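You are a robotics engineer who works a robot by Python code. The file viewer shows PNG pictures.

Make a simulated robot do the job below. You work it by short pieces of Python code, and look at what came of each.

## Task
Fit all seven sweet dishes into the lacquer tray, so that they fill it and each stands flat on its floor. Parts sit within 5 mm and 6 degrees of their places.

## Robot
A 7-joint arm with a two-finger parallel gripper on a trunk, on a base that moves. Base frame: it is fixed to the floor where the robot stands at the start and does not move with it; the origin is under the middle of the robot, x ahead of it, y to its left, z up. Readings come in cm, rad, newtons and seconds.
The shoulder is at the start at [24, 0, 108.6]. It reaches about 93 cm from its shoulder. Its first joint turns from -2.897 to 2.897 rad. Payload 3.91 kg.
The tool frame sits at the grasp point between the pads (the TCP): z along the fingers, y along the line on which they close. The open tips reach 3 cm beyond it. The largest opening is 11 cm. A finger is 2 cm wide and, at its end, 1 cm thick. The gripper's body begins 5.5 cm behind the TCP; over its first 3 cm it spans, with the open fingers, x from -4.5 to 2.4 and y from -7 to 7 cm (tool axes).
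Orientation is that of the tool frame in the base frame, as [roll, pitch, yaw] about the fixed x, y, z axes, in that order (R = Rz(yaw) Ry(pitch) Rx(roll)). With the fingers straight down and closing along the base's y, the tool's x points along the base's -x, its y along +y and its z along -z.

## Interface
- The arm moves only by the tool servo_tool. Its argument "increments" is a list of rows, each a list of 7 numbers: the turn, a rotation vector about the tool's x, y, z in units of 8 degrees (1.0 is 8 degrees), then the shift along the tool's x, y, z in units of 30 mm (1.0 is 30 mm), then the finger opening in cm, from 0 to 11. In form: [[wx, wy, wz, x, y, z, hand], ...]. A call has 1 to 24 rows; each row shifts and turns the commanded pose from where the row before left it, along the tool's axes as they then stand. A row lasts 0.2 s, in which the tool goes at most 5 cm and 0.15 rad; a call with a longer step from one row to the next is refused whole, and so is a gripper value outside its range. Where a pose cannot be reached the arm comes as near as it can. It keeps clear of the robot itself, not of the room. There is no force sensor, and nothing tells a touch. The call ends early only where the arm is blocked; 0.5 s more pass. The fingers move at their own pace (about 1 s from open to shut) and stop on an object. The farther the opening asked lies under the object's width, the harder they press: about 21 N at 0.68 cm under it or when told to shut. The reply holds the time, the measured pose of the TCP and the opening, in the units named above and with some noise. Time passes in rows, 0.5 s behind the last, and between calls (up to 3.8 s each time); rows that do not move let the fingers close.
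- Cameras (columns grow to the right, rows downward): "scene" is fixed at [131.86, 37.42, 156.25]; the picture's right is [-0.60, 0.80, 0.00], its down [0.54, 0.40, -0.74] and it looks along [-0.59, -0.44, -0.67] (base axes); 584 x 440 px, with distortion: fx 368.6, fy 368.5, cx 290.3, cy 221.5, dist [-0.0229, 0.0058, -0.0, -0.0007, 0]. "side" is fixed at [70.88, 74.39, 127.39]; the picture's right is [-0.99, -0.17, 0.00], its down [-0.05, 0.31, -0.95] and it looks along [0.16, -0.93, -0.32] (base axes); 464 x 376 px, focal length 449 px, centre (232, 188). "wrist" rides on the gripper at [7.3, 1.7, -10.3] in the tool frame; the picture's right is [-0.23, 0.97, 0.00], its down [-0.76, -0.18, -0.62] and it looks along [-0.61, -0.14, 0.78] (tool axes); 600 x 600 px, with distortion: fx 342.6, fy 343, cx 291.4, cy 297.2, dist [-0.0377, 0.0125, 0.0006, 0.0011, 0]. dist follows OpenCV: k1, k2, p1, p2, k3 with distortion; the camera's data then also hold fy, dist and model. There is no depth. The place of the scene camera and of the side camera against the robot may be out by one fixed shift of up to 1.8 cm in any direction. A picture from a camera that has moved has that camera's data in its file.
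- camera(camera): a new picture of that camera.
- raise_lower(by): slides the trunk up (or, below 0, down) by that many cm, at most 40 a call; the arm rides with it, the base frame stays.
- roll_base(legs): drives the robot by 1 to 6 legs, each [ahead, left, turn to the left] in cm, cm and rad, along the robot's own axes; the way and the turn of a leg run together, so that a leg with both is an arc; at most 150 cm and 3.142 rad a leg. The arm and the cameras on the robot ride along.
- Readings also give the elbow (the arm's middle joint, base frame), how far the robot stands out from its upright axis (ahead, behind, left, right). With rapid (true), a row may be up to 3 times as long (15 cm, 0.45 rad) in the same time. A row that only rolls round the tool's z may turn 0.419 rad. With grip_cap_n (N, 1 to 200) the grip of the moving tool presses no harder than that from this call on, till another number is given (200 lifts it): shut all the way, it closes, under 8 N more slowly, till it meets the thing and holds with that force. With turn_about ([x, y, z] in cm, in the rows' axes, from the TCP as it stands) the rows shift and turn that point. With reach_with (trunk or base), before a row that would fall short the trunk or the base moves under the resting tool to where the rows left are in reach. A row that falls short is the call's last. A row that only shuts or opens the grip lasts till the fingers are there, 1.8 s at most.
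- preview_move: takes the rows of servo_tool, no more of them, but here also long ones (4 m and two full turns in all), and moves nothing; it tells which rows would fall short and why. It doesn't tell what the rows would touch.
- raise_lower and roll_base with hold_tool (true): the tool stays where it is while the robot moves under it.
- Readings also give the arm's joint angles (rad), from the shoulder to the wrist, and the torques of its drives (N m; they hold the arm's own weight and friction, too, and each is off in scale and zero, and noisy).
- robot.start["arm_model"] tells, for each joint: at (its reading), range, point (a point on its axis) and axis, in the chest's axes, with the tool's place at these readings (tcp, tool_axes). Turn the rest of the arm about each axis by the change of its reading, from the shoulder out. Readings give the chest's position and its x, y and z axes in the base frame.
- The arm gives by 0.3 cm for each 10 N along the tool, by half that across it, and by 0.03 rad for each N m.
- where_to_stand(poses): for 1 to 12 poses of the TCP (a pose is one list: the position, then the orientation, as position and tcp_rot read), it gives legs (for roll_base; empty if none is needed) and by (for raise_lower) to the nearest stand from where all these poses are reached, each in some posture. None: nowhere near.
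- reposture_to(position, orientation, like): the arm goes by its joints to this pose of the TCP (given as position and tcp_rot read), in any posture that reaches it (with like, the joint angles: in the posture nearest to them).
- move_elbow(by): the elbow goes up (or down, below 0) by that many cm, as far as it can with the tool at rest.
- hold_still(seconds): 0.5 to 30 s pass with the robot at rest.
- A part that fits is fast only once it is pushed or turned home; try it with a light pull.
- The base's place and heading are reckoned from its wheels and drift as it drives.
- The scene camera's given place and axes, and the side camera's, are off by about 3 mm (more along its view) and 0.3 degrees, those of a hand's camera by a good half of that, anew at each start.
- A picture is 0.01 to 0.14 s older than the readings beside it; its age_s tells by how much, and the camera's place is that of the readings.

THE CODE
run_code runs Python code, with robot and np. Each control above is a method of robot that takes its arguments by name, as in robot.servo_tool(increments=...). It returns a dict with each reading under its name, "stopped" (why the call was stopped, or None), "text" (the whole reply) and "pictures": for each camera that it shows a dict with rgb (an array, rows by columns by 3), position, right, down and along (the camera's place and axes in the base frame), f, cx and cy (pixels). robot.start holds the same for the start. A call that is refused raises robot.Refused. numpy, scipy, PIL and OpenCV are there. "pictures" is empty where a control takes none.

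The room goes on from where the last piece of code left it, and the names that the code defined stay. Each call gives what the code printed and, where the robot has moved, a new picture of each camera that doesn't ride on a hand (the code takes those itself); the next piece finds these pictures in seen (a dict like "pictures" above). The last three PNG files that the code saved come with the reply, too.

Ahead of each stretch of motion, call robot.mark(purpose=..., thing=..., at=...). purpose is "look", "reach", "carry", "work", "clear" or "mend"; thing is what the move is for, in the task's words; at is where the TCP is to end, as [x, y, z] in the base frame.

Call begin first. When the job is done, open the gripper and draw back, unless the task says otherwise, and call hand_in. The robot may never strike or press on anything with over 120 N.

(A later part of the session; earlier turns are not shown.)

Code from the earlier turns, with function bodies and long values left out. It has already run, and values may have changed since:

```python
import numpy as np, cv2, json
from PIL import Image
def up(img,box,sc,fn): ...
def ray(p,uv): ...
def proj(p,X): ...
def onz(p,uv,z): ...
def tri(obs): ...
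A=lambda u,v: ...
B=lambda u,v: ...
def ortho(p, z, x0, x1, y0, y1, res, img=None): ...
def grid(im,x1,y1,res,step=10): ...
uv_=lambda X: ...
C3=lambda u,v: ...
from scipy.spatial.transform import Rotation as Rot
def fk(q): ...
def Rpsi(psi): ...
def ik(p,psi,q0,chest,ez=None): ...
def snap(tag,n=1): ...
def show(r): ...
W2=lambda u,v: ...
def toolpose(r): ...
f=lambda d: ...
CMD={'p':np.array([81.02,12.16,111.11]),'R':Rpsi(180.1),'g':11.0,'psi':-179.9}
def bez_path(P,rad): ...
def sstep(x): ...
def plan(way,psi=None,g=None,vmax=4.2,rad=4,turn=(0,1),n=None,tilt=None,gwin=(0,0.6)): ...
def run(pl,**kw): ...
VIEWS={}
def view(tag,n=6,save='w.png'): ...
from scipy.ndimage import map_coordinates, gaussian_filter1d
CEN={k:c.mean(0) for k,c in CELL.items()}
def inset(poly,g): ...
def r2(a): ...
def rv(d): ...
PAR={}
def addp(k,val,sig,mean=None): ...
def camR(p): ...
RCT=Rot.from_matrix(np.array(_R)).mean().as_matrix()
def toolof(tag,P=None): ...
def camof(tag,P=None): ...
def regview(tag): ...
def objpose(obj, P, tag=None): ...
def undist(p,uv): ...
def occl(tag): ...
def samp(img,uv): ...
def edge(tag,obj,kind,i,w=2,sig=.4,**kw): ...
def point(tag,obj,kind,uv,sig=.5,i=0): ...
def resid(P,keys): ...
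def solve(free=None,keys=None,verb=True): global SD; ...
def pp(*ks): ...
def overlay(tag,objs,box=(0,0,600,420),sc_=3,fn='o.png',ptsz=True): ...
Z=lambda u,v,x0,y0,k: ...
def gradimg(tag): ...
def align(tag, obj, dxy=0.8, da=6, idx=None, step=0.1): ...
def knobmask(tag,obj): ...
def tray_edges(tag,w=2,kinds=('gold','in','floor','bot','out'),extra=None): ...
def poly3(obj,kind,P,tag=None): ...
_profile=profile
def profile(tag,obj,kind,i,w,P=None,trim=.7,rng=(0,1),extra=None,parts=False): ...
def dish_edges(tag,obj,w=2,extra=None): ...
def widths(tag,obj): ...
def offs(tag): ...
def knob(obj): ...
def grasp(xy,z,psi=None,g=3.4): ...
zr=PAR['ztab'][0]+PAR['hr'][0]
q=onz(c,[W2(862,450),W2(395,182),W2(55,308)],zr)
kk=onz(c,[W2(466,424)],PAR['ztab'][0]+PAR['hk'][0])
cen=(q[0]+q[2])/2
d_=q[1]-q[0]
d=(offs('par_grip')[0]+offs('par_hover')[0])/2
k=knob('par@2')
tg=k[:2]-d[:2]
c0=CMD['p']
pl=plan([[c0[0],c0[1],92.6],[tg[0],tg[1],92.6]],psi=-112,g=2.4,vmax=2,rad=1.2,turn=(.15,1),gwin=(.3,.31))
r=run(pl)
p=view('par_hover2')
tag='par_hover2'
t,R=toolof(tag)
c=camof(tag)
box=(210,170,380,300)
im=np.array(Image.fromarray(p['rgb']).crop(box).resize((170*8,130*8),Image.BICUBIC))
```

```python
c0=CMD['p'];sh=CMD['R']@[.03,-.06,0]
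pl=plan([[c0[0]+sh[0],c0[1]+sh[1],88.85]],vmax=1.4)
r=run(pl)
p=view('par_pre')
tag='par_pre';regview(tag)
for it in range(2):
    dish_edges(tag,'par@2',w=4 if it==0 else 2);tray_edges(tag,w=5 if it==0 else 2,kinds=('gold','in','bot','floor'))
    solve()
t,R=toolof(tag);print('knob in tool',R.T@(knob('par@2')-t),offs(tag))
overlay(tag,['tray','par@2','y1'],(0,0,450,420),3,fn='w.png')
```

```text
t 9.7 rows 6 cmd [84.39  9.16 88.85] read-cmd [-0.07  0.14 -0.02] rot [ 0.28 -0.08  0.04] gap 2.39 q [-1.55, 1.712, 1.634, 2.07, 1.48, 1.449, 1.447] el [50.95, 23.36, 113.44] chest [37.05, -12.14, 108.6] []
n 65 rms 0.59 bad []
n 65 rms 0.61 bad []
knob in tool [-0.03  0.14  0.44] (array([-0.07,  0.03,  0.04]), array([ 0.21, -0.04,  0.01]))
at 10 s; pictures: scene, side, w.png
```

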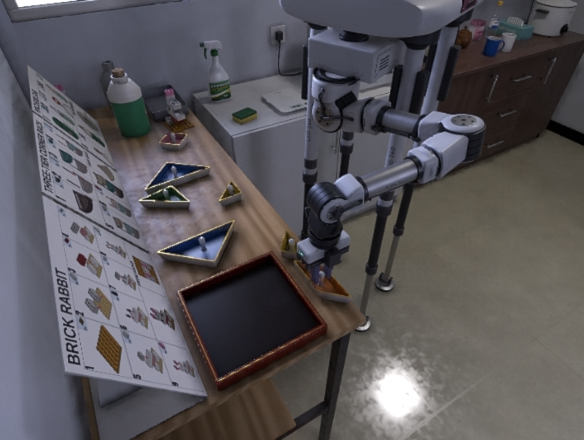

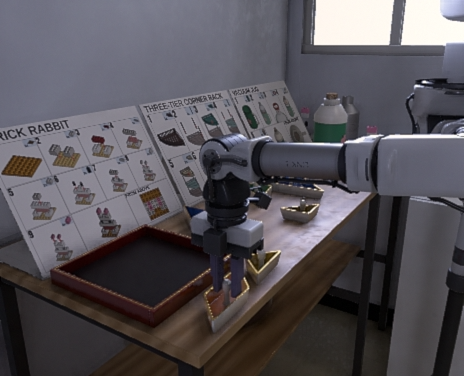

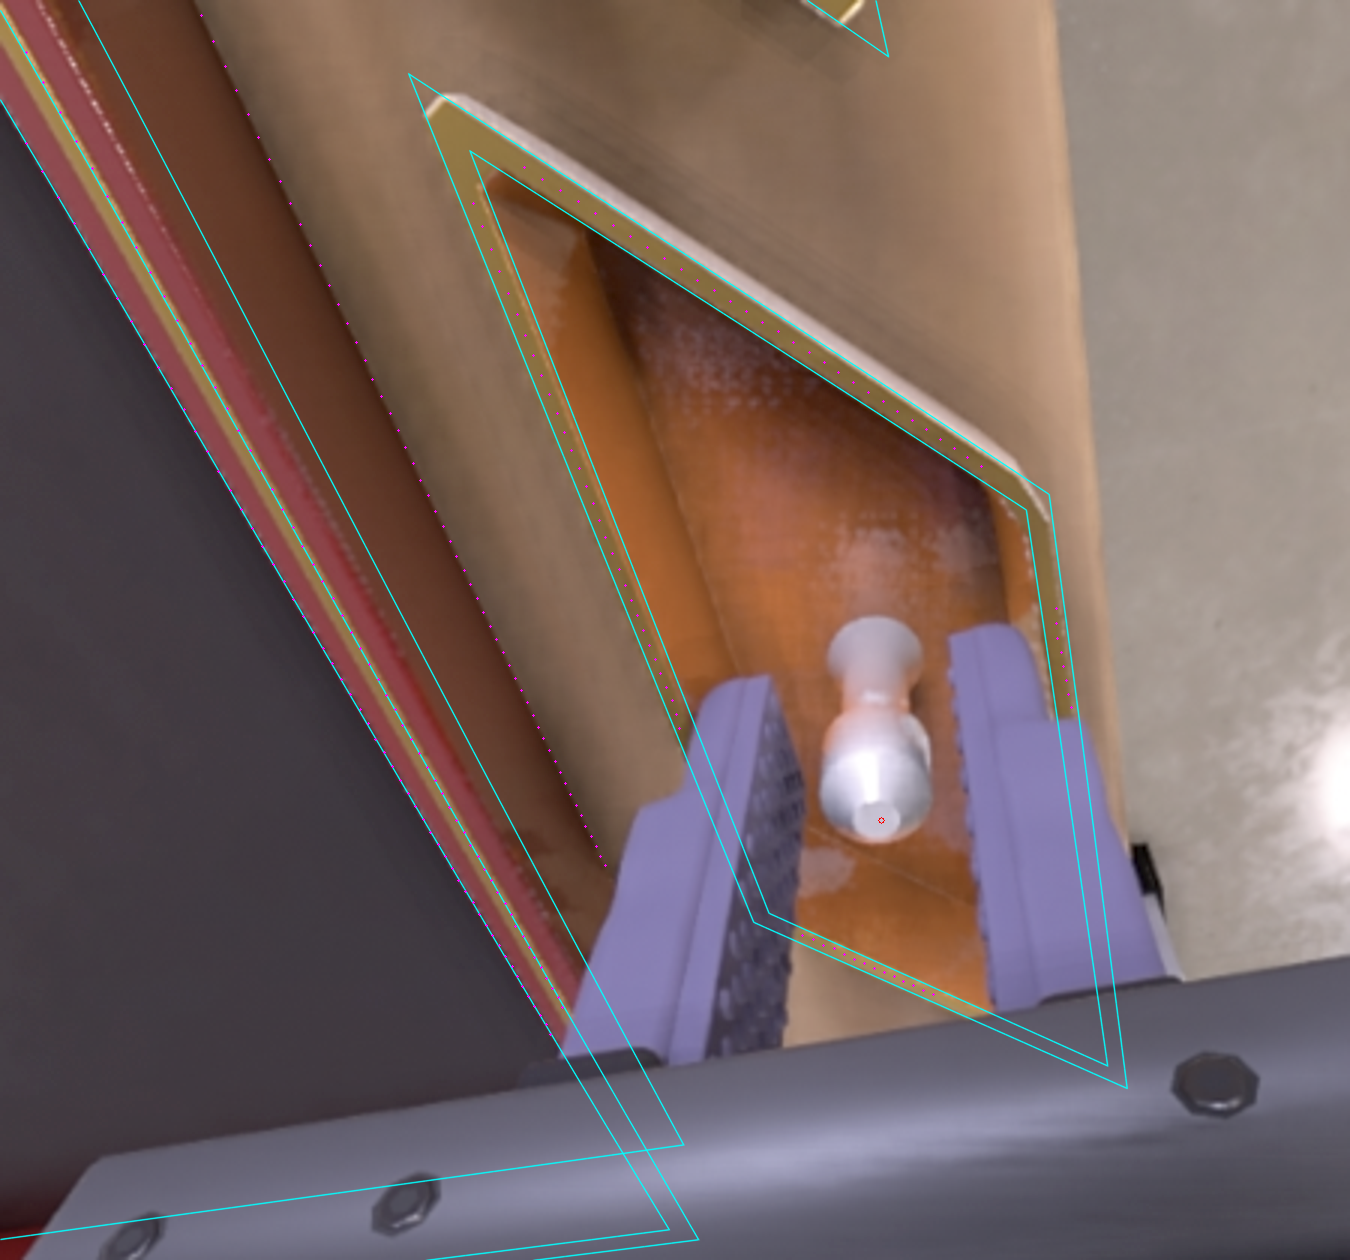

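```python
def close(cap=7):
    return run(dict(rows=[[0,0,0,0,0,0,0.0]],p=CMD['p'],R=CMD['R'],psi=CMD['psi'],g=0.0),grip_cap_n=cap)
r=close(7)
p=view('par_grip2')
```

```text
t 10.8 rows 1 cmd [84.39  9.16 88.85] read-cmd [-0.07  0.13 -0.02] rot [ 0.28 -0.08  0.04] gap 1.46 q [-1.55, 1.712, 1.634, 2.07, 1.48, 1.449, 1.447] el [50.95, 23.36, 113.44] chest [37.05, -12.14, 108.6] []
at 11 s; pictures: scene, side, w.png
```

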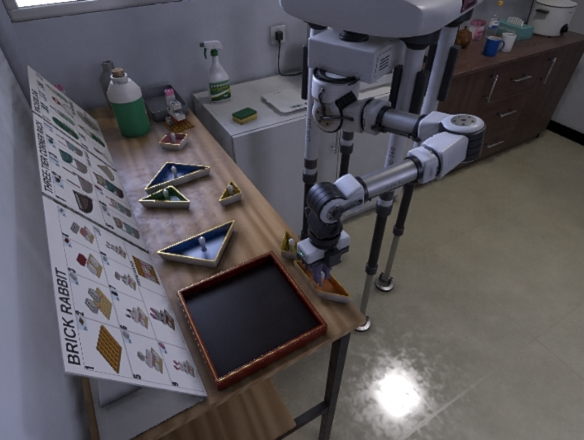

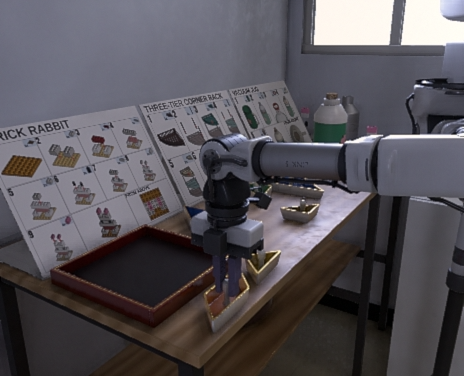

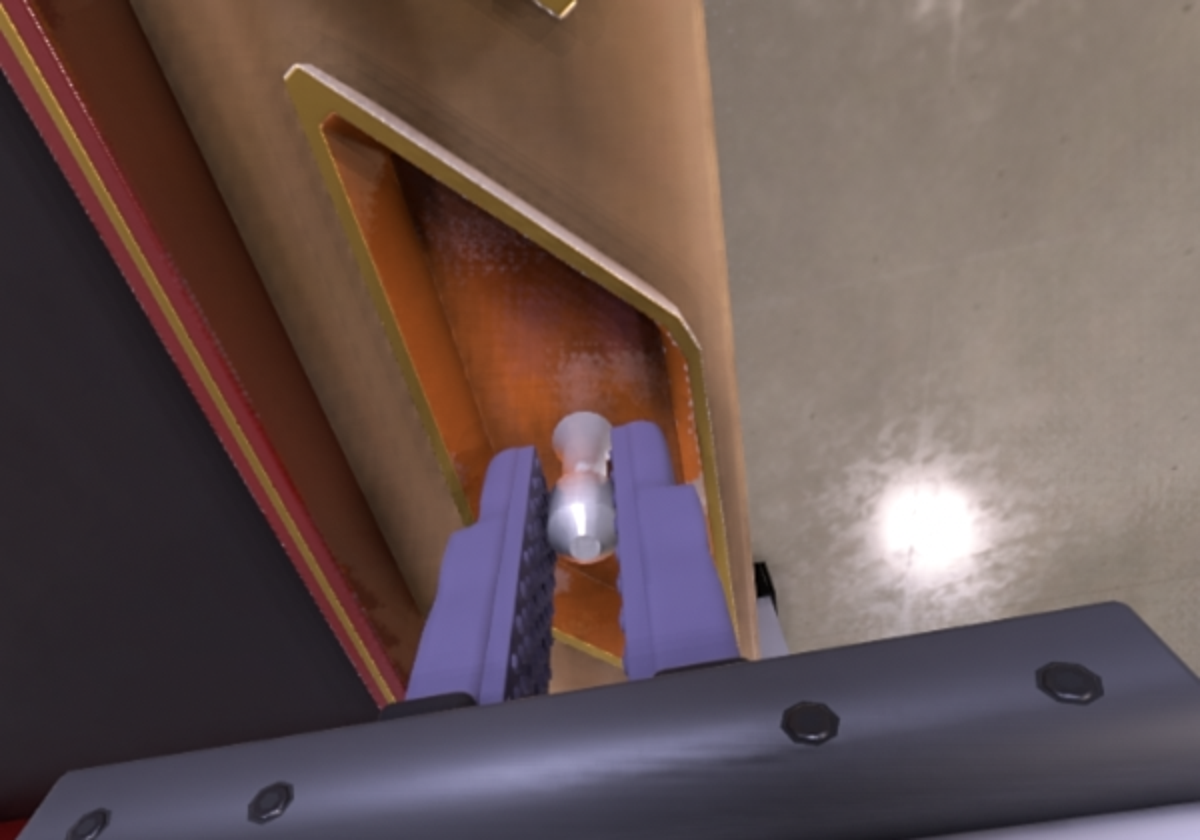

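```python
for tg_,p_ in VIEWS.items():
    t,R=toolpose(p_['read']);print(tg_,R.T@(p_['position']-t),np.degrees(Rot.from_matrix(R.T@camR(p_)@RCT.T).as_rotvec()))
def inhand(name,src,tag):
    t,R=toolof(tag);to,Ro=objpose(src,PAR,tag);psi=np.degrees(np.arctan2(R[1,0],R[0,0]));yaw=np.degrees(np.arctan2(Ro[1,0],Ro[0,0]))
    addp(name,np.r_[R.T@(to-t),(yaw-psi+180)%360-180,0,0],[.5,.5,.08,5,1.,1.])
def target(nm,bias=(0,0)):
    c=CEN[nm]*PAR['hi'][0]*2/4+np.array(bias);return np.r_[PAR['tray'][:2]+r2(PAR['tray'][2])@c,PAR['zfl'][0]+PAR['hr'][0]],PAR['tray'][2]
def toolfor(obj,psi_near,bias=(0,0),dyaw=0):
    d=PAR[obj];T,yaw=target(obj.split('@')[0],bias);psi=yaw+dyaw-d[3];psi=psi_near+(psi-psi_near+180)%360-180
    return T-Rpsi(psi)@d[:3],psi
tag='par_grip2';regview(tag);inhand('par@h0','par@2','par_pre')
point(tag,'par@h0','knob',W2(585,546),sig=.8)
for it in range(2):
    dish_edges(tag,'par@h0');tray_edges(tag,w=3,kinds=('gold','in','bot'));solve()
pp('par@h0','he','tray','hi','L','gm','zfl','ztab','hr','ztop')
T,psi=toolfor('par@h0',CMD['psi']);print(T,psi)
OFF=np.array([-.11,.07,.05])
c0=CMD['p'];hov=T-OFF+[0,0,3.1]
robot.mark(purpose='carry',thing='orange parallelogram sweet dish',at=[float(x) for x in T])
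pl=plan([[c0[0],c0[1],c0[2]+4.9],[hov[0],hov[1],c0[2]+4.9],hov],psi=psi,vmax=2.2,rad=1.3,turn=(.3,.9))
print(np.round(pl['ps'],2))
r=run(pl)
p=view('par_over')
```

```text
stand [  7.23   1.59 -10.31] [-0.1   0.04 -0.12]
par_hover [  7.31   1.6  -10.39] [ 0.15 -0.03  0.07]
par_grip [  7.29   1.49 -10.24] [ 0.03 -0.04 -0.07]
par_hover2 [  7.28   1.65 -10.4 ] [ 0.19 -0.02  0.11]
par_pre [  7.38   1.68 -10.4 ] [-0.02  0.03  0.07]
par_grip2 [  7.37   1.68 -10.4 ] [0.   0.03 0.07]
n 73 rms 0.6 bad []
n 73 rms 0.6 bad []
par@h0 [-0.032, 0.146, 2.528, 0.385, -0.25, -0.417] +- [0.08 0.08 0.07 0.29 0.65 0.51]
he [-0.118, 0.028, 0.05, -0.08, -0.029, 0.008] +- [0.09 0.09 0.1  0.09 0.11 0.18]
tray [100.946, 1.186, -112.755] +- [0.13 0.11 0.2 ]
hi [11.634] +- [0.06]
L [23.031] +- [0.24]
gm [0.225] +- [0.03]
zfl [84.275] +- [0.13]
ztab [83.57] +- [0.17]
hr [2.728] +- [0.13]
ztop [86.506] +- [0.12]
[94.15  7.16 89.53] -113.1397438432607
[[84.39  9.16 89.21]
 [84.39  9.16 90.3 ]
 [84.39  9.16 92.11]
 [85.39  8.95 93.73]
 [87.51  8.51 93.75]
 [89.63  8.06 93.75]
 [91.76  7.61 93.75]
 [93.52  7.24 93.68]
 [94.22  7.09 92.94]
 [94.26  7.09 92.58]]
t 13.1 rows 10 cmd [94.26  7.09 92.58] read-cmd [-0.16  0.14  0.06] rot [-0.02  0.11  0.5 ] gap 1.46 q [-1.276, 1.745, 1.6, 1.768, 1.405, 1.51, 1.485] el [60.81, 21.08, 114.6] chest [37.04, -12.14, 108.6] []
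at 13 s; pictures: scene, side, w.png
```

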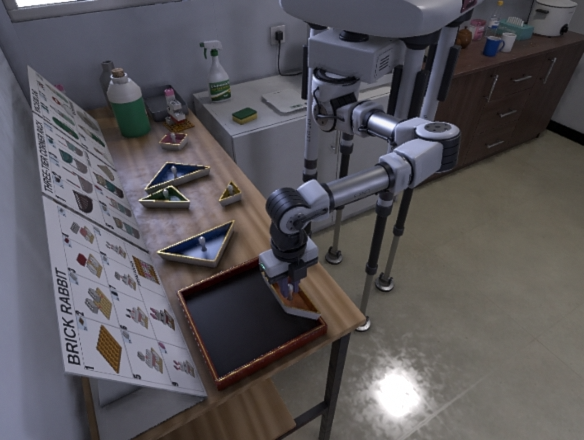

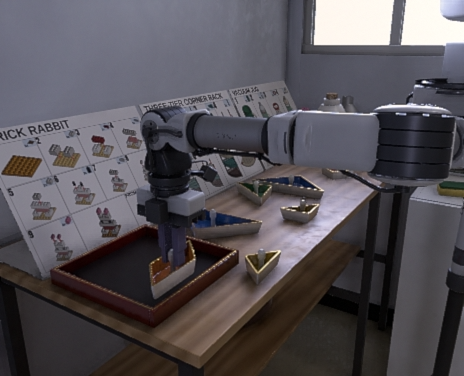

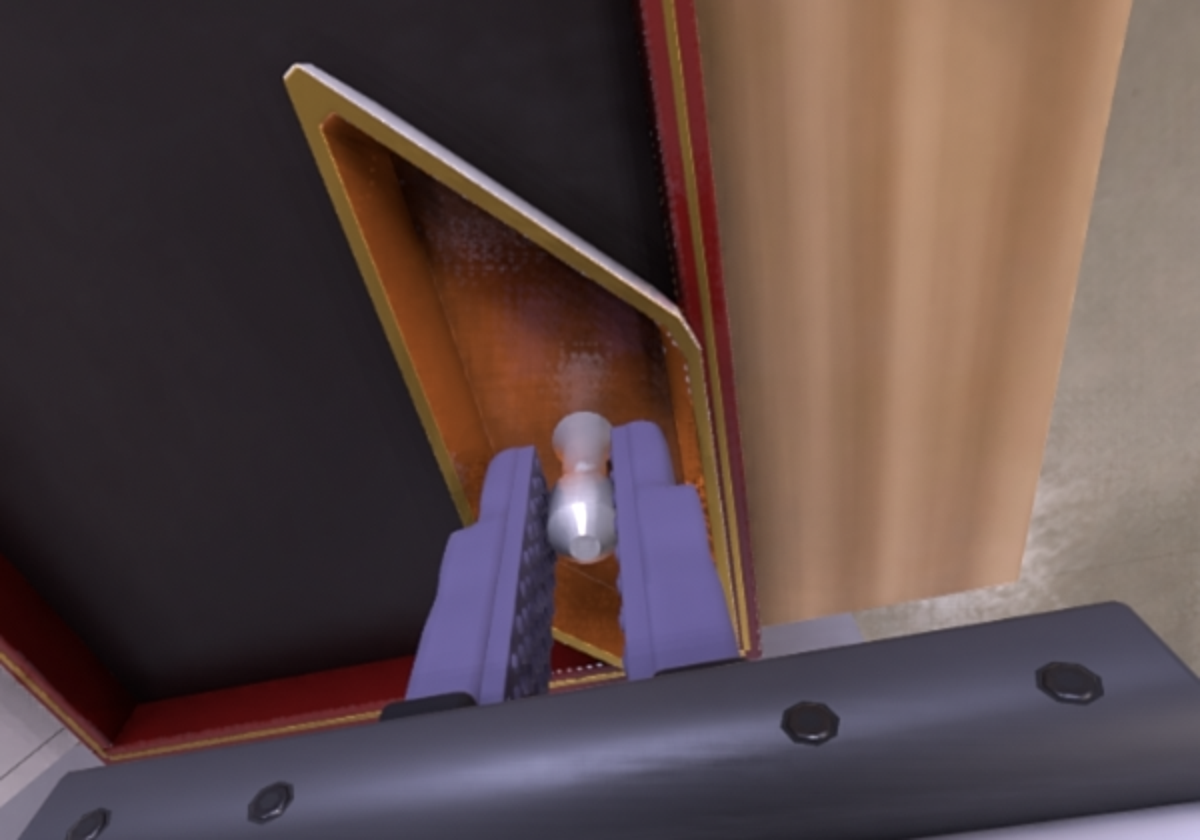

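```python
def dishmask(tag,obj,dil=7):
    c=camof(tag);q=poly3(obj,'o',PAR,tag);t,R=objpose(obj,PAR,tag);m=np.zeros((600,600),np.uint8)
    b=t+(q-t)*.93-R[:,2]*PAR['hr'][0];X=[]
    for Q in(q,b):
        for i in range(len(Q)): X.append(Q[i]+np.linspace(0,1,30)[:,None]*(Q[(i+1)%len(Q)]-Q[i]))
    X=np.vstack(X);ok=(X-c['position'])@c['along']>.45*np.linalg.norm(X-c['position'],axis=1)
    if ok.sum()>3: cv2.fillConvexPoly(m,cv2.convexHull(proj(c,X[ok]).astype(np.int32)),1)
    return cv2.dilate(m|knobmask(tag,obj),np.ones((dil,dil),np.uint8))
def intray(obj,tag=None):
    t,R=objpose(obj,PAR,tag);T,yaw=target(obj.split('@')[0]);Rt=rv([0,0,yaw])
    return Rt.T@(t-T),np.degrees(Rot.from_matrix(Rt.T@R).as_rotvec())
tag='par_over';regview(tag)
point(tag,'par@h0','knob',W2(585,546),sig=.8)
for it in range(3):
    dish_edges(tag,'par@h0');tray_edges(tag,w=4 if it==0 else 2,kinds=('gold','in','floor','out'),extra=dishmask(tag,'par@h0'));solve()
pp('par@h0','he','v_par_over','tray','hi','hg','ho','L','gm','zfl','ztab','hr','ztop')
print(intray('par@h0',tag),offs(tag))
overlay(tag,['tray','par@h0'],(0,0,450,420),4,fn='w.png')
```

```text
n 84 rms 0.61 bad []
n 84 rms 0.62 bad []
n 84 rms 0.62 bad []
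par@h0 [-0.06, 0.094, 2.537, 0.289, -0.034, -0.148] +- [0.08 0.08 0.07 0.25 0.56 0.43]
he [-0.143, 0.011, 0.005, -0.086, -0.027, 0.063] +- [0.09 0.09 0.1  0.09 0.1  0.17]
v_par_over [-0.01, 0.084, -0.001, 0.042, 0.01, -0.014] +- [0.06 0.07 0.05 0.11 0.11 0.09]
tray [100.982, 1.136, -112.806] +- [0.11 0.1  0.19]
hi [11.644] +- [0.05]
hg [12.141] +- [0.05]
ho [12.533] +- [0.06]
L [23.072] +- [0.23]
gm [0.228] +- [0.03]
zfl [84.301] +- [0.11]
ztab [83.52] +- [0.12]
hr [2.804] +- [0.09]
ztop [86.534] +- [0.11]
(array([-0.15, -0.01,  2.98]), array([-0.11, -0.04,  0.43])) (array([-0.08,  0.16,  0.04]), array([0.13, 0.03, 0.47]))
at 13 s; pictures: w.png
```

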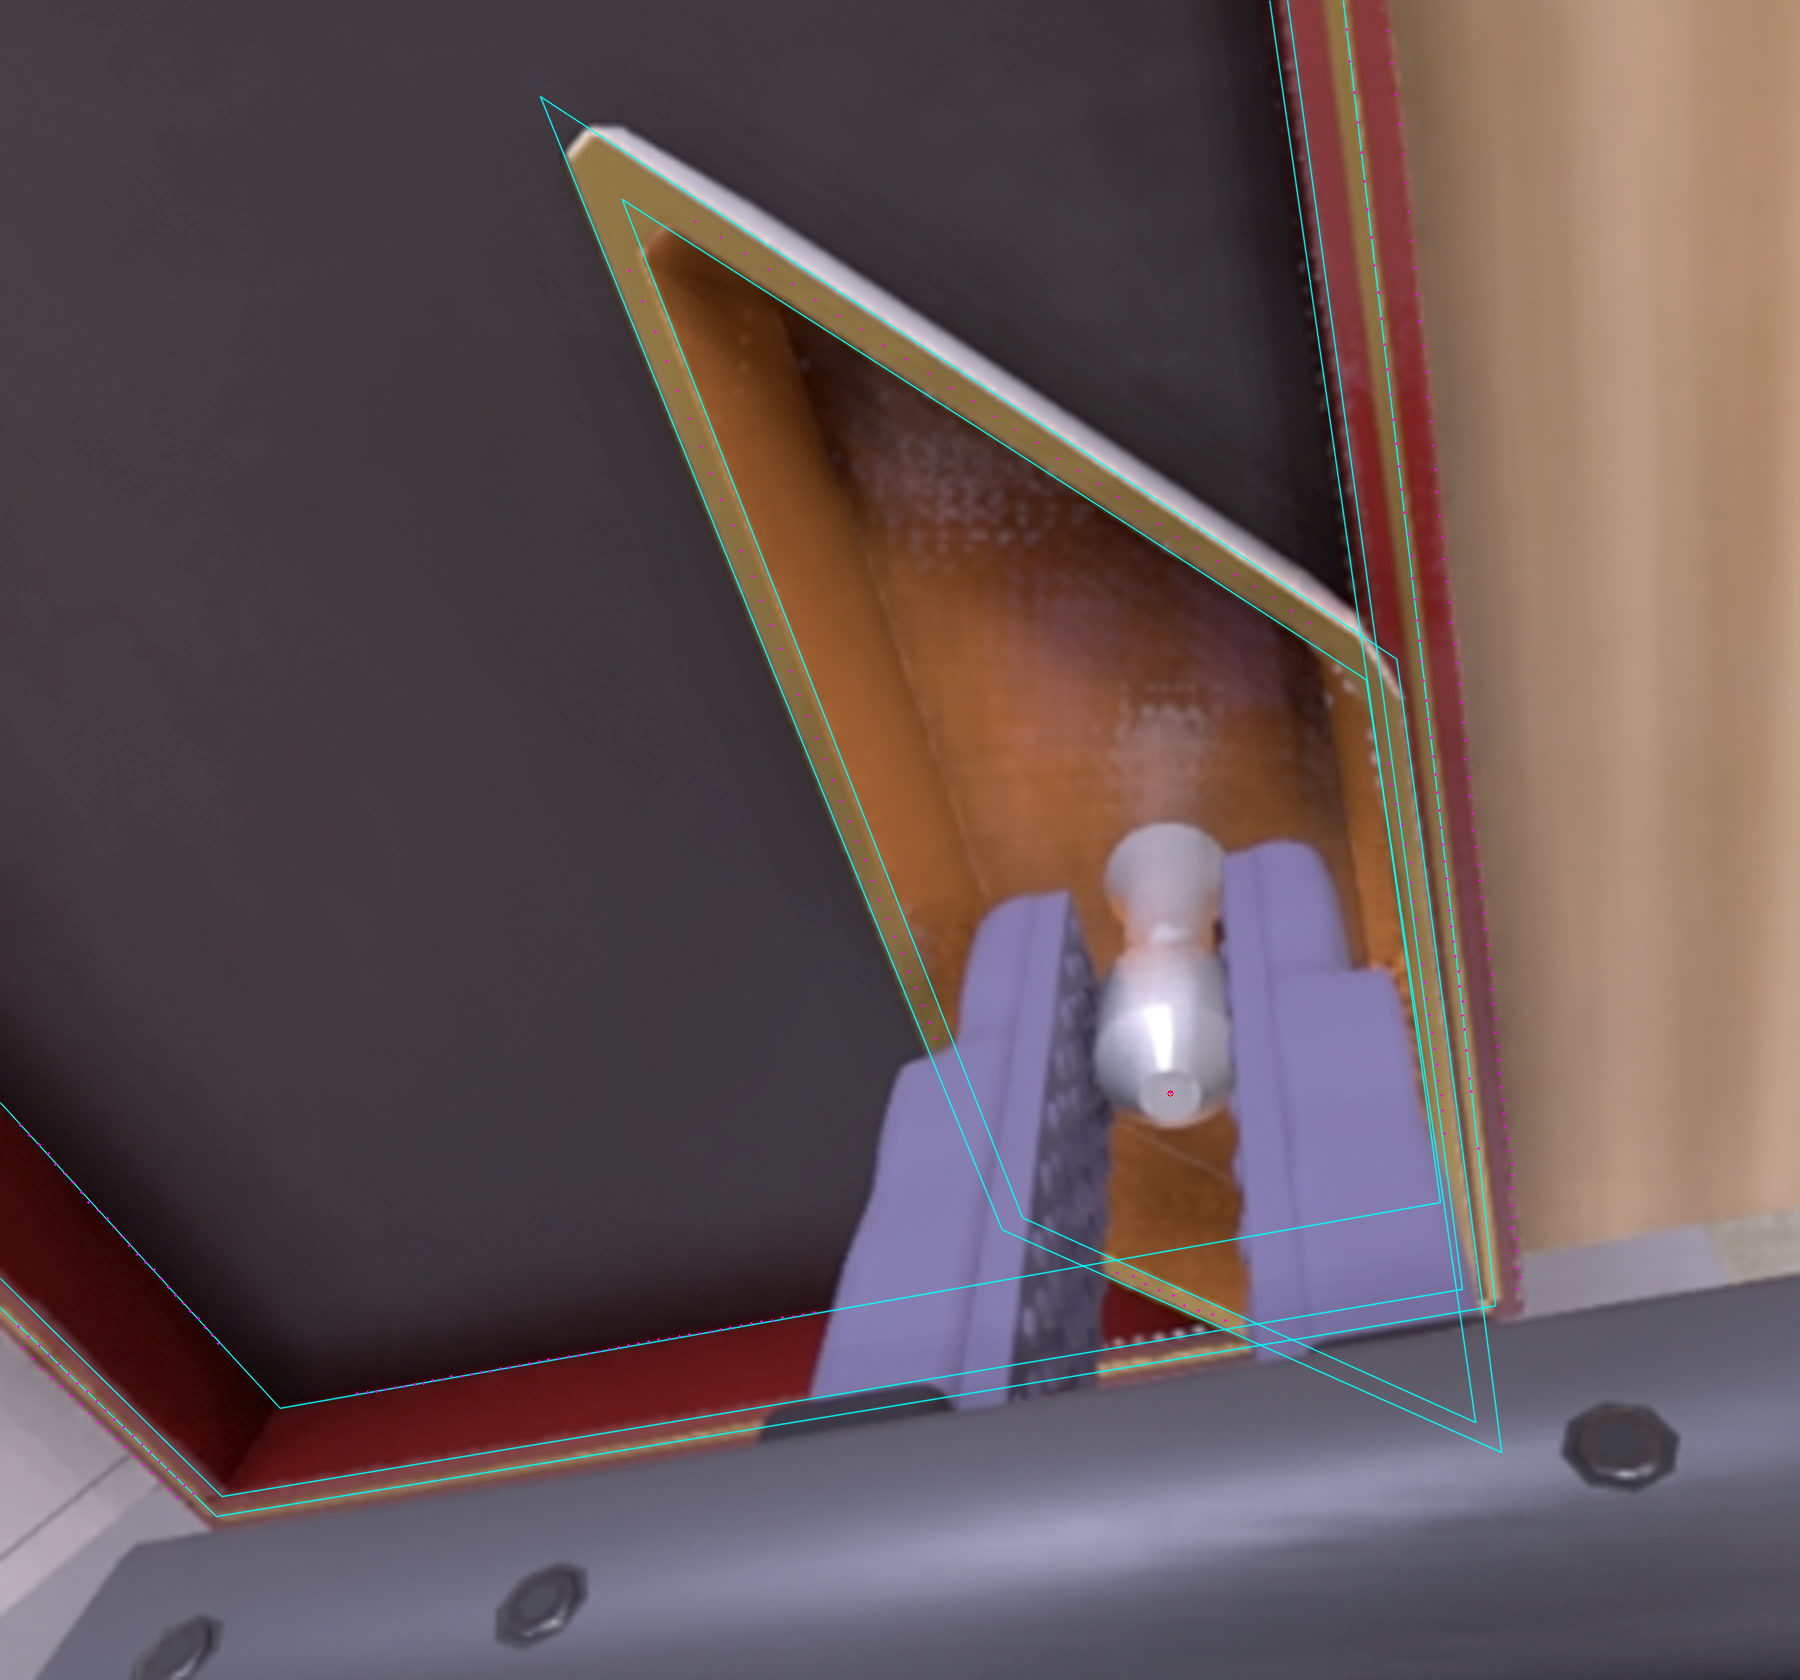

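```python
_profile2=profile
def profile(tag,obj,kind,i,w,P=None,trim=.7,rng=(0,1),extra=None,parts=False):
    if kind!='gold': return _profile2(tag,obj,kind,i,w,P,trim,rng,extra,parts)
    o=_profile(tag,obj,kind,i,w,P,trim,rng,extra)
    if o is None: return None
    uv,nr,tt,off,_=o;c=camof(tag);q=poly3(obj,kind,PAR,tag);a,b=q[i],q[(i+1)%4];X=a+tt[:,None]*(b-a)
    inw=np.cross([0,0,1.],(b-a)/np.linalg.norm(b-a));hw=np.abs(((proj(c,X+inw*.125)-uv)*nr).sum(1))
    im=np.sqrt(VIEWS[tag]['rgbf']+10);F=lambda x:x[...,1]-.6*x[...,2]
    r1=gaussian_filter1d(F(samp(im,uv[:,None]+(off[None]-hw[:,None])[...,None]*nr[:,None])),3,axis=1,order=1)
    r2_=-gaussian_filter1d(F(samp(im,uv[:,None]+(off[None]+hw[:,None])[...,None]*nr[:,None])),3,axis=1,order=1)
    if parts: return off,r1.mean(0),r2_.mean(0),hw.mean()
    return uv,nr,tt,off,r1+r2_
for it in range(2):
    for t_ in VIEWS: tray_edges(t_,w=3,kinds=('gold',),extra=dishmask(t_,'par@h0') if t_=='par_over' else None)
    solve()
for t_ in('par_pre','par_over'):
    off,a,b,hw=profile(t_,'tray','gold',0,3,parts=True,extra=dishmask(t_,'par@h0'));print(off[a.argmax()],off[b.argmax()],hw)
pp('par@h0','he','v_par_over','tray','hi','hg','ho','L','gm','zfl','ztab','hr','ztop','hk')
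print(intray('par@h0',tag),offs(tag))
overlay(tag,['tray','par@h0'],(200,0,450,400),4,fn='w.png')
```

```text
n 84 rms 0.58 bad []
n 84 rms 0.58 bad []
0.0 0.0 2.8023851744407215
0.25 -0.25 2.8271784440923224
par@h0 [-0.076, 0.085, 2.535, 0.281, 0.007, -0.137] +- [0.08 0.08 0.07 0.25 0.56 0.43]
he [-0.165, 0.011, 0.014, -0.047, -0.026, 0.072] +- [0.09 0.09 0.1  0.09 0.1  0.17]
v_par_over [-0.011, 0.099, 0.002, 0.032, 0.01, -0.078] +- [0.06 0.07 0.05 0.11 0.11 0.09]
tray [101.032, 1.131, -112.692] +- [0.11 0.1  0.19]
hi [11.684] +- [0.05]
hg [12.141] +- [0.05]
ho [12.573] +- [0.06]
L [23.04] +- [0.23]
gm [0.226] +- [0.03]
zfl [84.251] +- [0.11]
ztab [83.515] +- [0.12]
hr [2.819] +- [0.09]
ztop [86.529] +- [0.11]
hk [4.876] +- [0.1]
(array([-0.17, -0.01,  3.02]), array([-0.07, -0.03,  0.24])) (array([-0.08,  0.17,  0.04]), array([0.12, 0.03, 0.41]))
at 13 s; pictures: w.png
```

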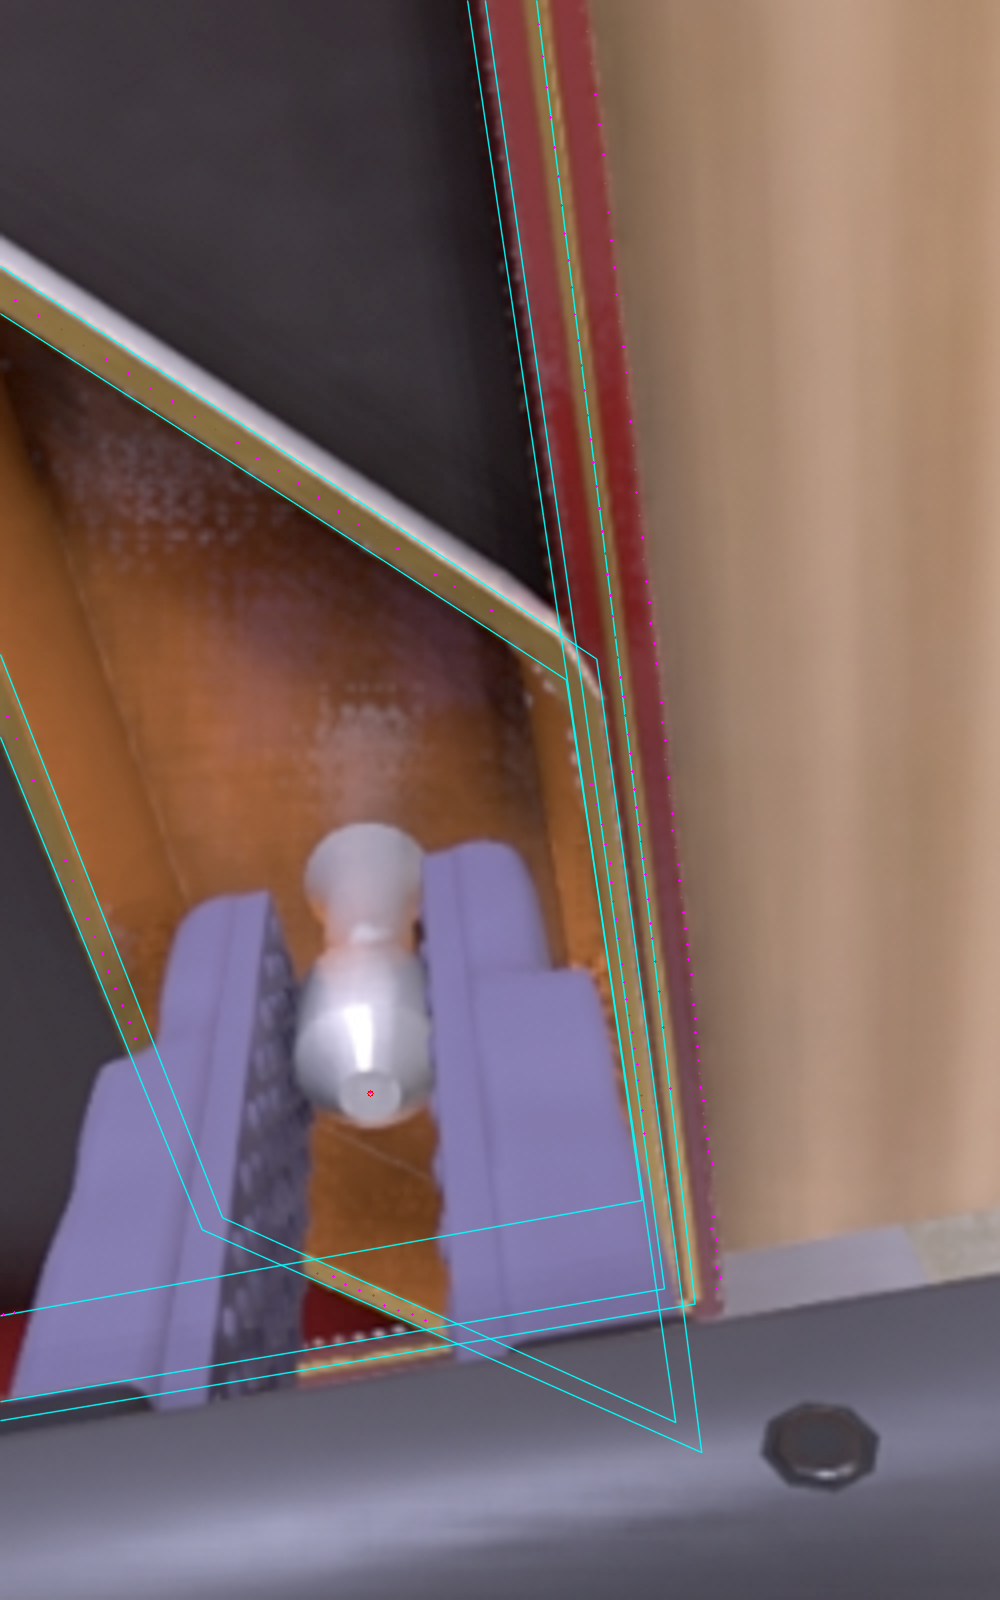

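```python
def lower(obj,tag,bias=(0,0),dyaw=0,over=.06,zcmd=None,vmax=1.3):
    e,a=intray(obj,tag);Rt=rv([0,0,PAR['tray'][2]]);dp=Rt@np.r_[np.array(bias)-e[:2],0];c0=CMD['p']
    z=c0[2]-e[2]-over if zcmd is None else zcmd
    pl=plan([c0+dp-[0,0,.5],[c0[0]+dp[0],c0[1]+dp[1],z]],psi=CMD['psi']+dyaw-a[2],vmax=vmax,rad=.3,turn=(0,.25))
    return run(pl)
r=lower('par@h0','par_over')
p=view('par_down');tag='par_down';regview(tag)
for it in range(3):
    dish_edges(tag,'par@h0');tray_edges(tag,w=4 if it==0 else 2,kinds=('gold','in','floor','out'),extra=dishmask(tag,'par@h0'));solve()
pp('par@h0','tray','hi','L','gm','zfl')
print(intray('par@h0',tag),offs(tag),r['joint torques'])
overlay(tag,['tray','par@h0'],(0,0,450,420),3,fn='o.png')
```

```text
t 14.3 rows 4 cmd [94.21  6.93 89.51] read-cmd [-0.09  0.15  0.11] rot [0.01 0.03 0.16] gap 1.46 q [-1.271, 1.71, 1.646, 1.777, 1.449, 1.471, 1.484] el [60.56, 21.01, 113.13] chest [37.02, -12.14, 108.62] []
n 92 rms 0.57 bad []
n 92 rms 0.57 bad []
n 92 rms 0.57 bad []
par@h0 [-0.064, 0.078, 2.531, 0.232, 0.046, -0.125] +- [0.08 0.08 0.07 0.24 0.55 0.4 ]
tray [100.991, 1.14, -112.673] +- [0.1  0.1  0.18]
hi [11.664] +- [0.05]
L [22.965] +- [0.22]
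gm [0.219] +- [0.03]
zfl [84.271] +- [0.11]
(array([-0.1 ,  0.05,  0.14]), array([-0.06, -0.03, -0.31])) (array([-0.03,  0.25,  0.23]), array([0.13, 0.06, 0.17])) [-1.3, 14.72, -8.46, -0.47, 0.08, -0.17, 0.13]
at 14 s; pictures: scene, side, w.png, o.png
```

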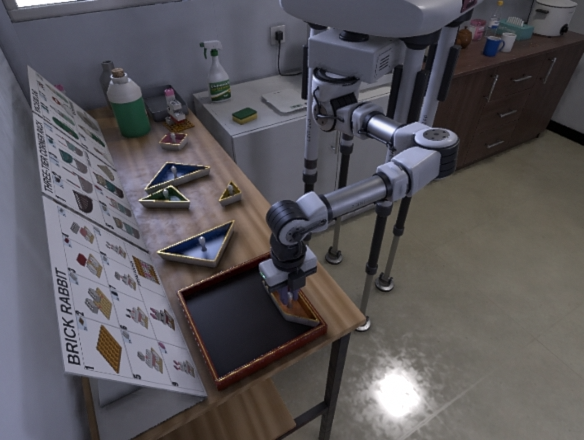

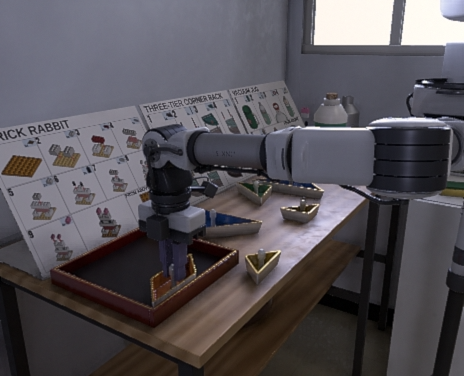

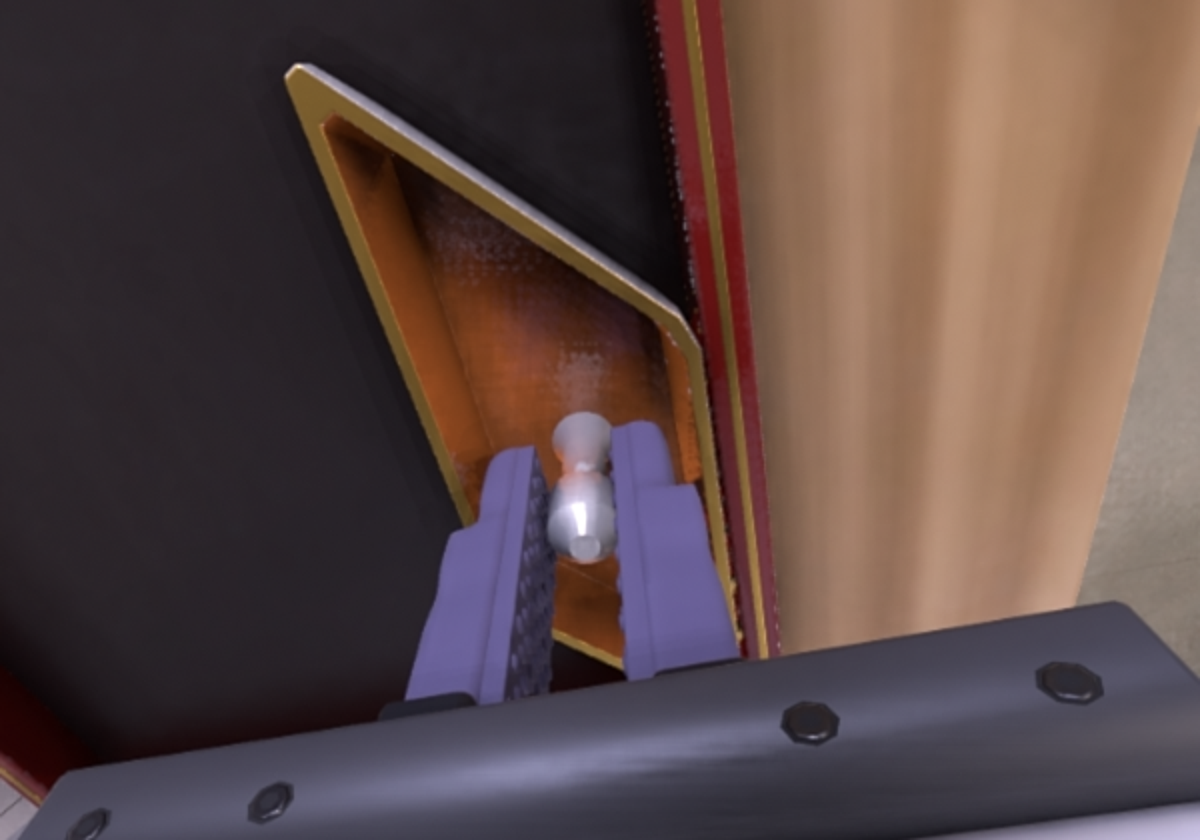

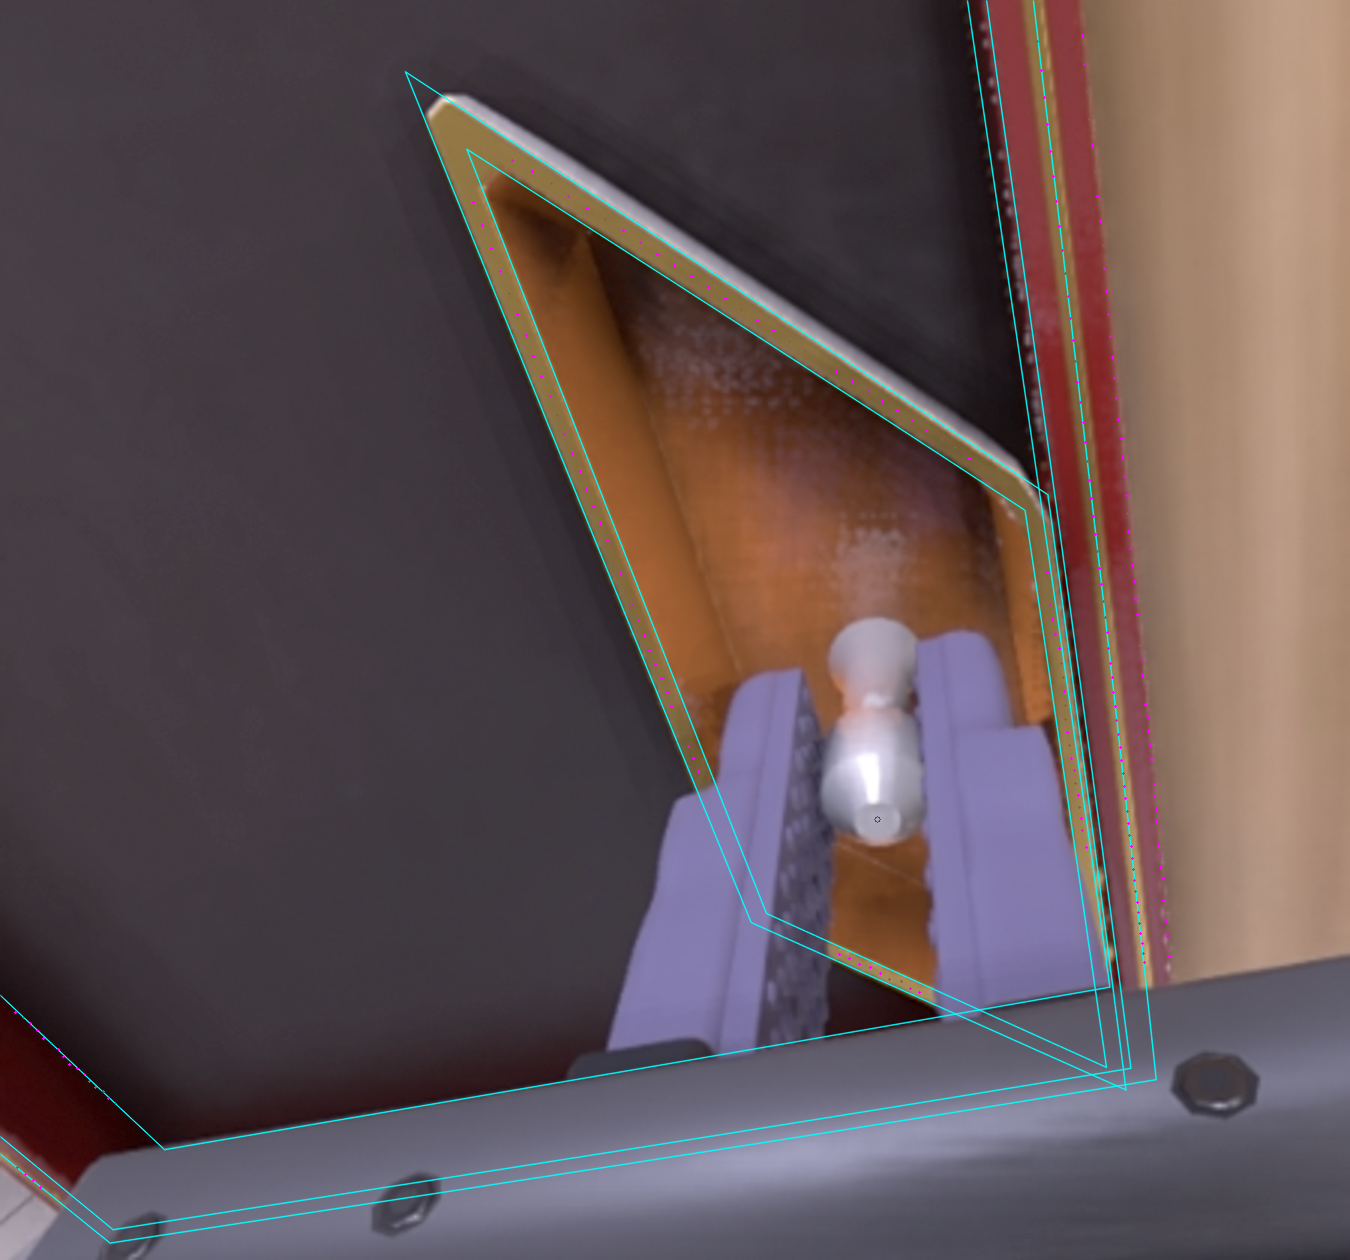

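```python
def placed(obj,tag):
    t,R=objpose(obj,PAR,tag);nm=obj.split('@')[0];addp(nm+'@t',[t[0],t[1],np.degrees(np.arctan2(R[1,0],R[0,0]))],[.15,.15,.7])
def release(thing,g=2.4):
    robot.mark(purpose='clear',thing=thing,at=[float(x) for x in CMD['p']])
    return run(dict(rows=[[0,0,0,0,0,0,g]],p=CMD['p'],R=CMD['R'],psi=CMD['psi'],g=g))
def goto_hover(thing,xy,psi,g=None,zh=94.3,ztr=95.0):
    robot.mark(purpose='reach',thing=thing,at=[float(xy[0]),float(xy[1]),88.9]);c0=CMD['p'];tg=np.array(xy)-OFF[:2]
    L=np.linalg.norm(tg-c0[:2])+6
    pl=plan([[c0[0],c0[1],ztr],[tg[0],tg[1],zh]],psi=psi,g=g,rad=2.2,turn=(4.5/L,1),gwin=(.5,.51))
    pv=robot.preview_move(increments=pl['rows'][:24])['text'];print(pv,np.round(pl['ps'][:6],1).tolist())
    assert pv.startswith('every row')
    return run(pl)
placed('par@h0','par_down')
r=release('orange parallelogram sweet dish')
OFF=np.array([-.1,.12,.05])
r=goto_hover('first large blue sweet dish',knob('b1')[:2],-113)
p=view('b1_hover')
```

```text
t 14.9 rows 1 cmd [94.21  6.93 89.51] read-cmd [-0.07  0.18  0.09] rot [0.01 0.03 0.16] gap 2.37 q [-1.271, 1.709, 1.648, 1.778, 1.45, 1.47, 1.484] el [61.1, 20.9, 113.14] chest [37.05, -12.14, 108.6] []
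every row is in reach [[94.2, 6.9, 90.2], [94.2, 6.9, 92.3], [94.2, 5.3, 94.9], [94.0, 1.1, 94.9], [93.9, -3.1, 94.8], [93.8, -7.3, 94.7]]
t 17.6 rows 11 cmd [ 93.41 -21.89  94.3 ] read-cmd [-0.03  0.26  0.15] rot [ 0.12 -0.01 -0.22] gap 2.37 q [-0.754, 1.82, 1.587, 1.901, 1.339, 1.478, 0.846] el [74.8, 9.36, 117.54] chest [37.04, -12.13, 108.6] []
at 18 s; pictures: scene, side, w.png
```

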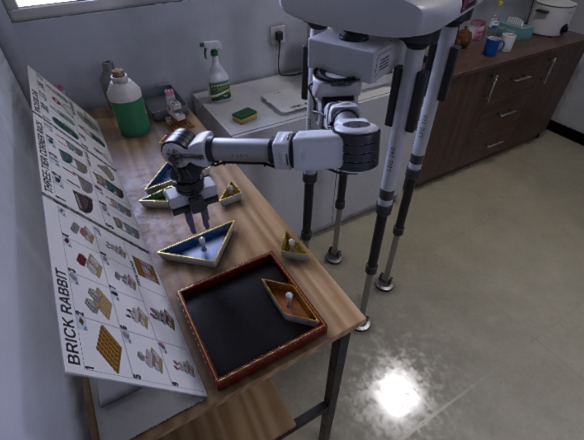

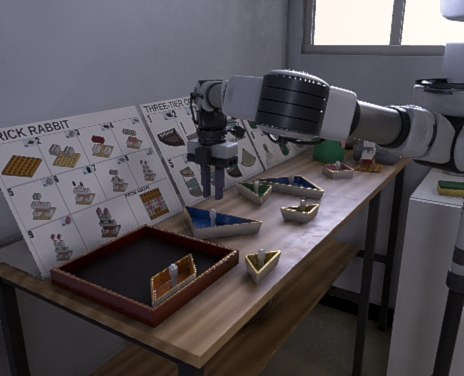

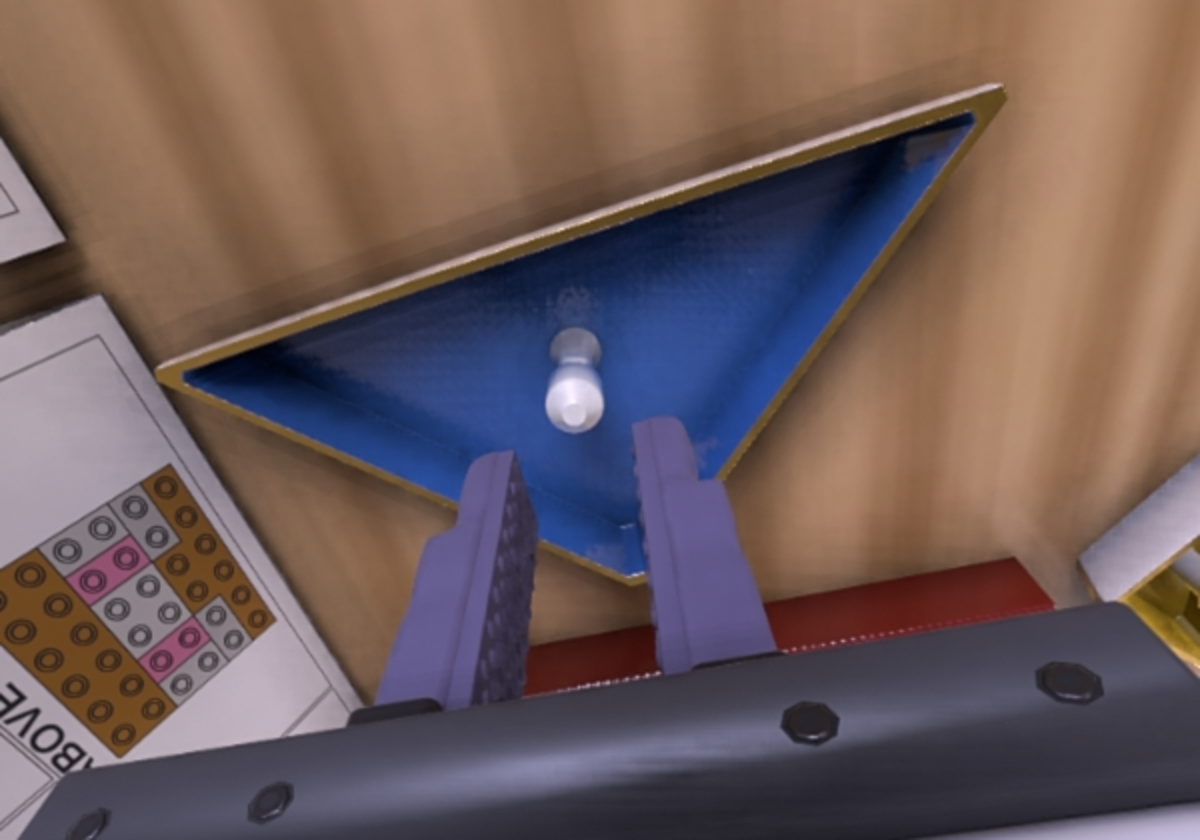

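```python
tag='b1_hover';regview(tag)
point(tag,'b1','knob',W2(574,415),sig=.7)
solve(verb=False)
for it in range(3):
    dish_edges(tag,'b1',w=4 if it==0 else 2);tray_edges(tag,w=4 if it==0 else 2,kinds=('bot',));solve()
pp('b1','he','v_b1_hover','tray','hi','L','gm','zfl','ztab','hr','kn_b1');widths(tag,'b1')
t,R=toolof(tag);print('knob in tool',R.T@(knob('b1')-t),offs(tag))
overlay(tag,['tray','b1','y1'],(0,0,600,400),3,fn='o.png')
```

```text
n 97 rms 0.56 bad []
n 97 rms 0.56 bad []
n 97 rms 0.56 bad []
b1 [93.364, -21.913, -199.682] +- [0.11 0.11 0.2 ]
he [-0.143, -0.003, -0.003, -0.033, -0.018, 0.082] +- [0.08 0.08 0.08 0.08 0.09 0.14]
v_b1_hover [-0.003, 0.048, -0.014, 0.01, 0.005, -0.002] +- [0.07 0.08 0.06 0.11 0.11 0.11]
tray [101.035, 1.086, -112.684] +- [0.09 0.08 0.15]
hi [11.698] +- [0.04]
L [23.106] +- [0.18]
gm [0.228] +- [0.02]
zfl [84.257] +- [0.1]
ztab [83.526] +- [0.1]
hr [2.795] +- [0.06]
kn_b1 [-0.015, -0.019] +- [0.05 0.05]
b1_hover b1 0 outer -0.25 inner 0.0 hw 2.1 width 0.318
b1_hover b1 1 outer 0.25 inner -0.25 hw 2.62 width 0.271
b1_hover b1 2 outer 0.25 inner -0.25 hw 3.3 width 0.277
knob in tool [ 0.2  -0.15  6.03] (array([-0.08,  0.22,  0.1 ]), array([ 0.07,  0.03, -0.21]))
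at 18 s; pictures: o.png
```

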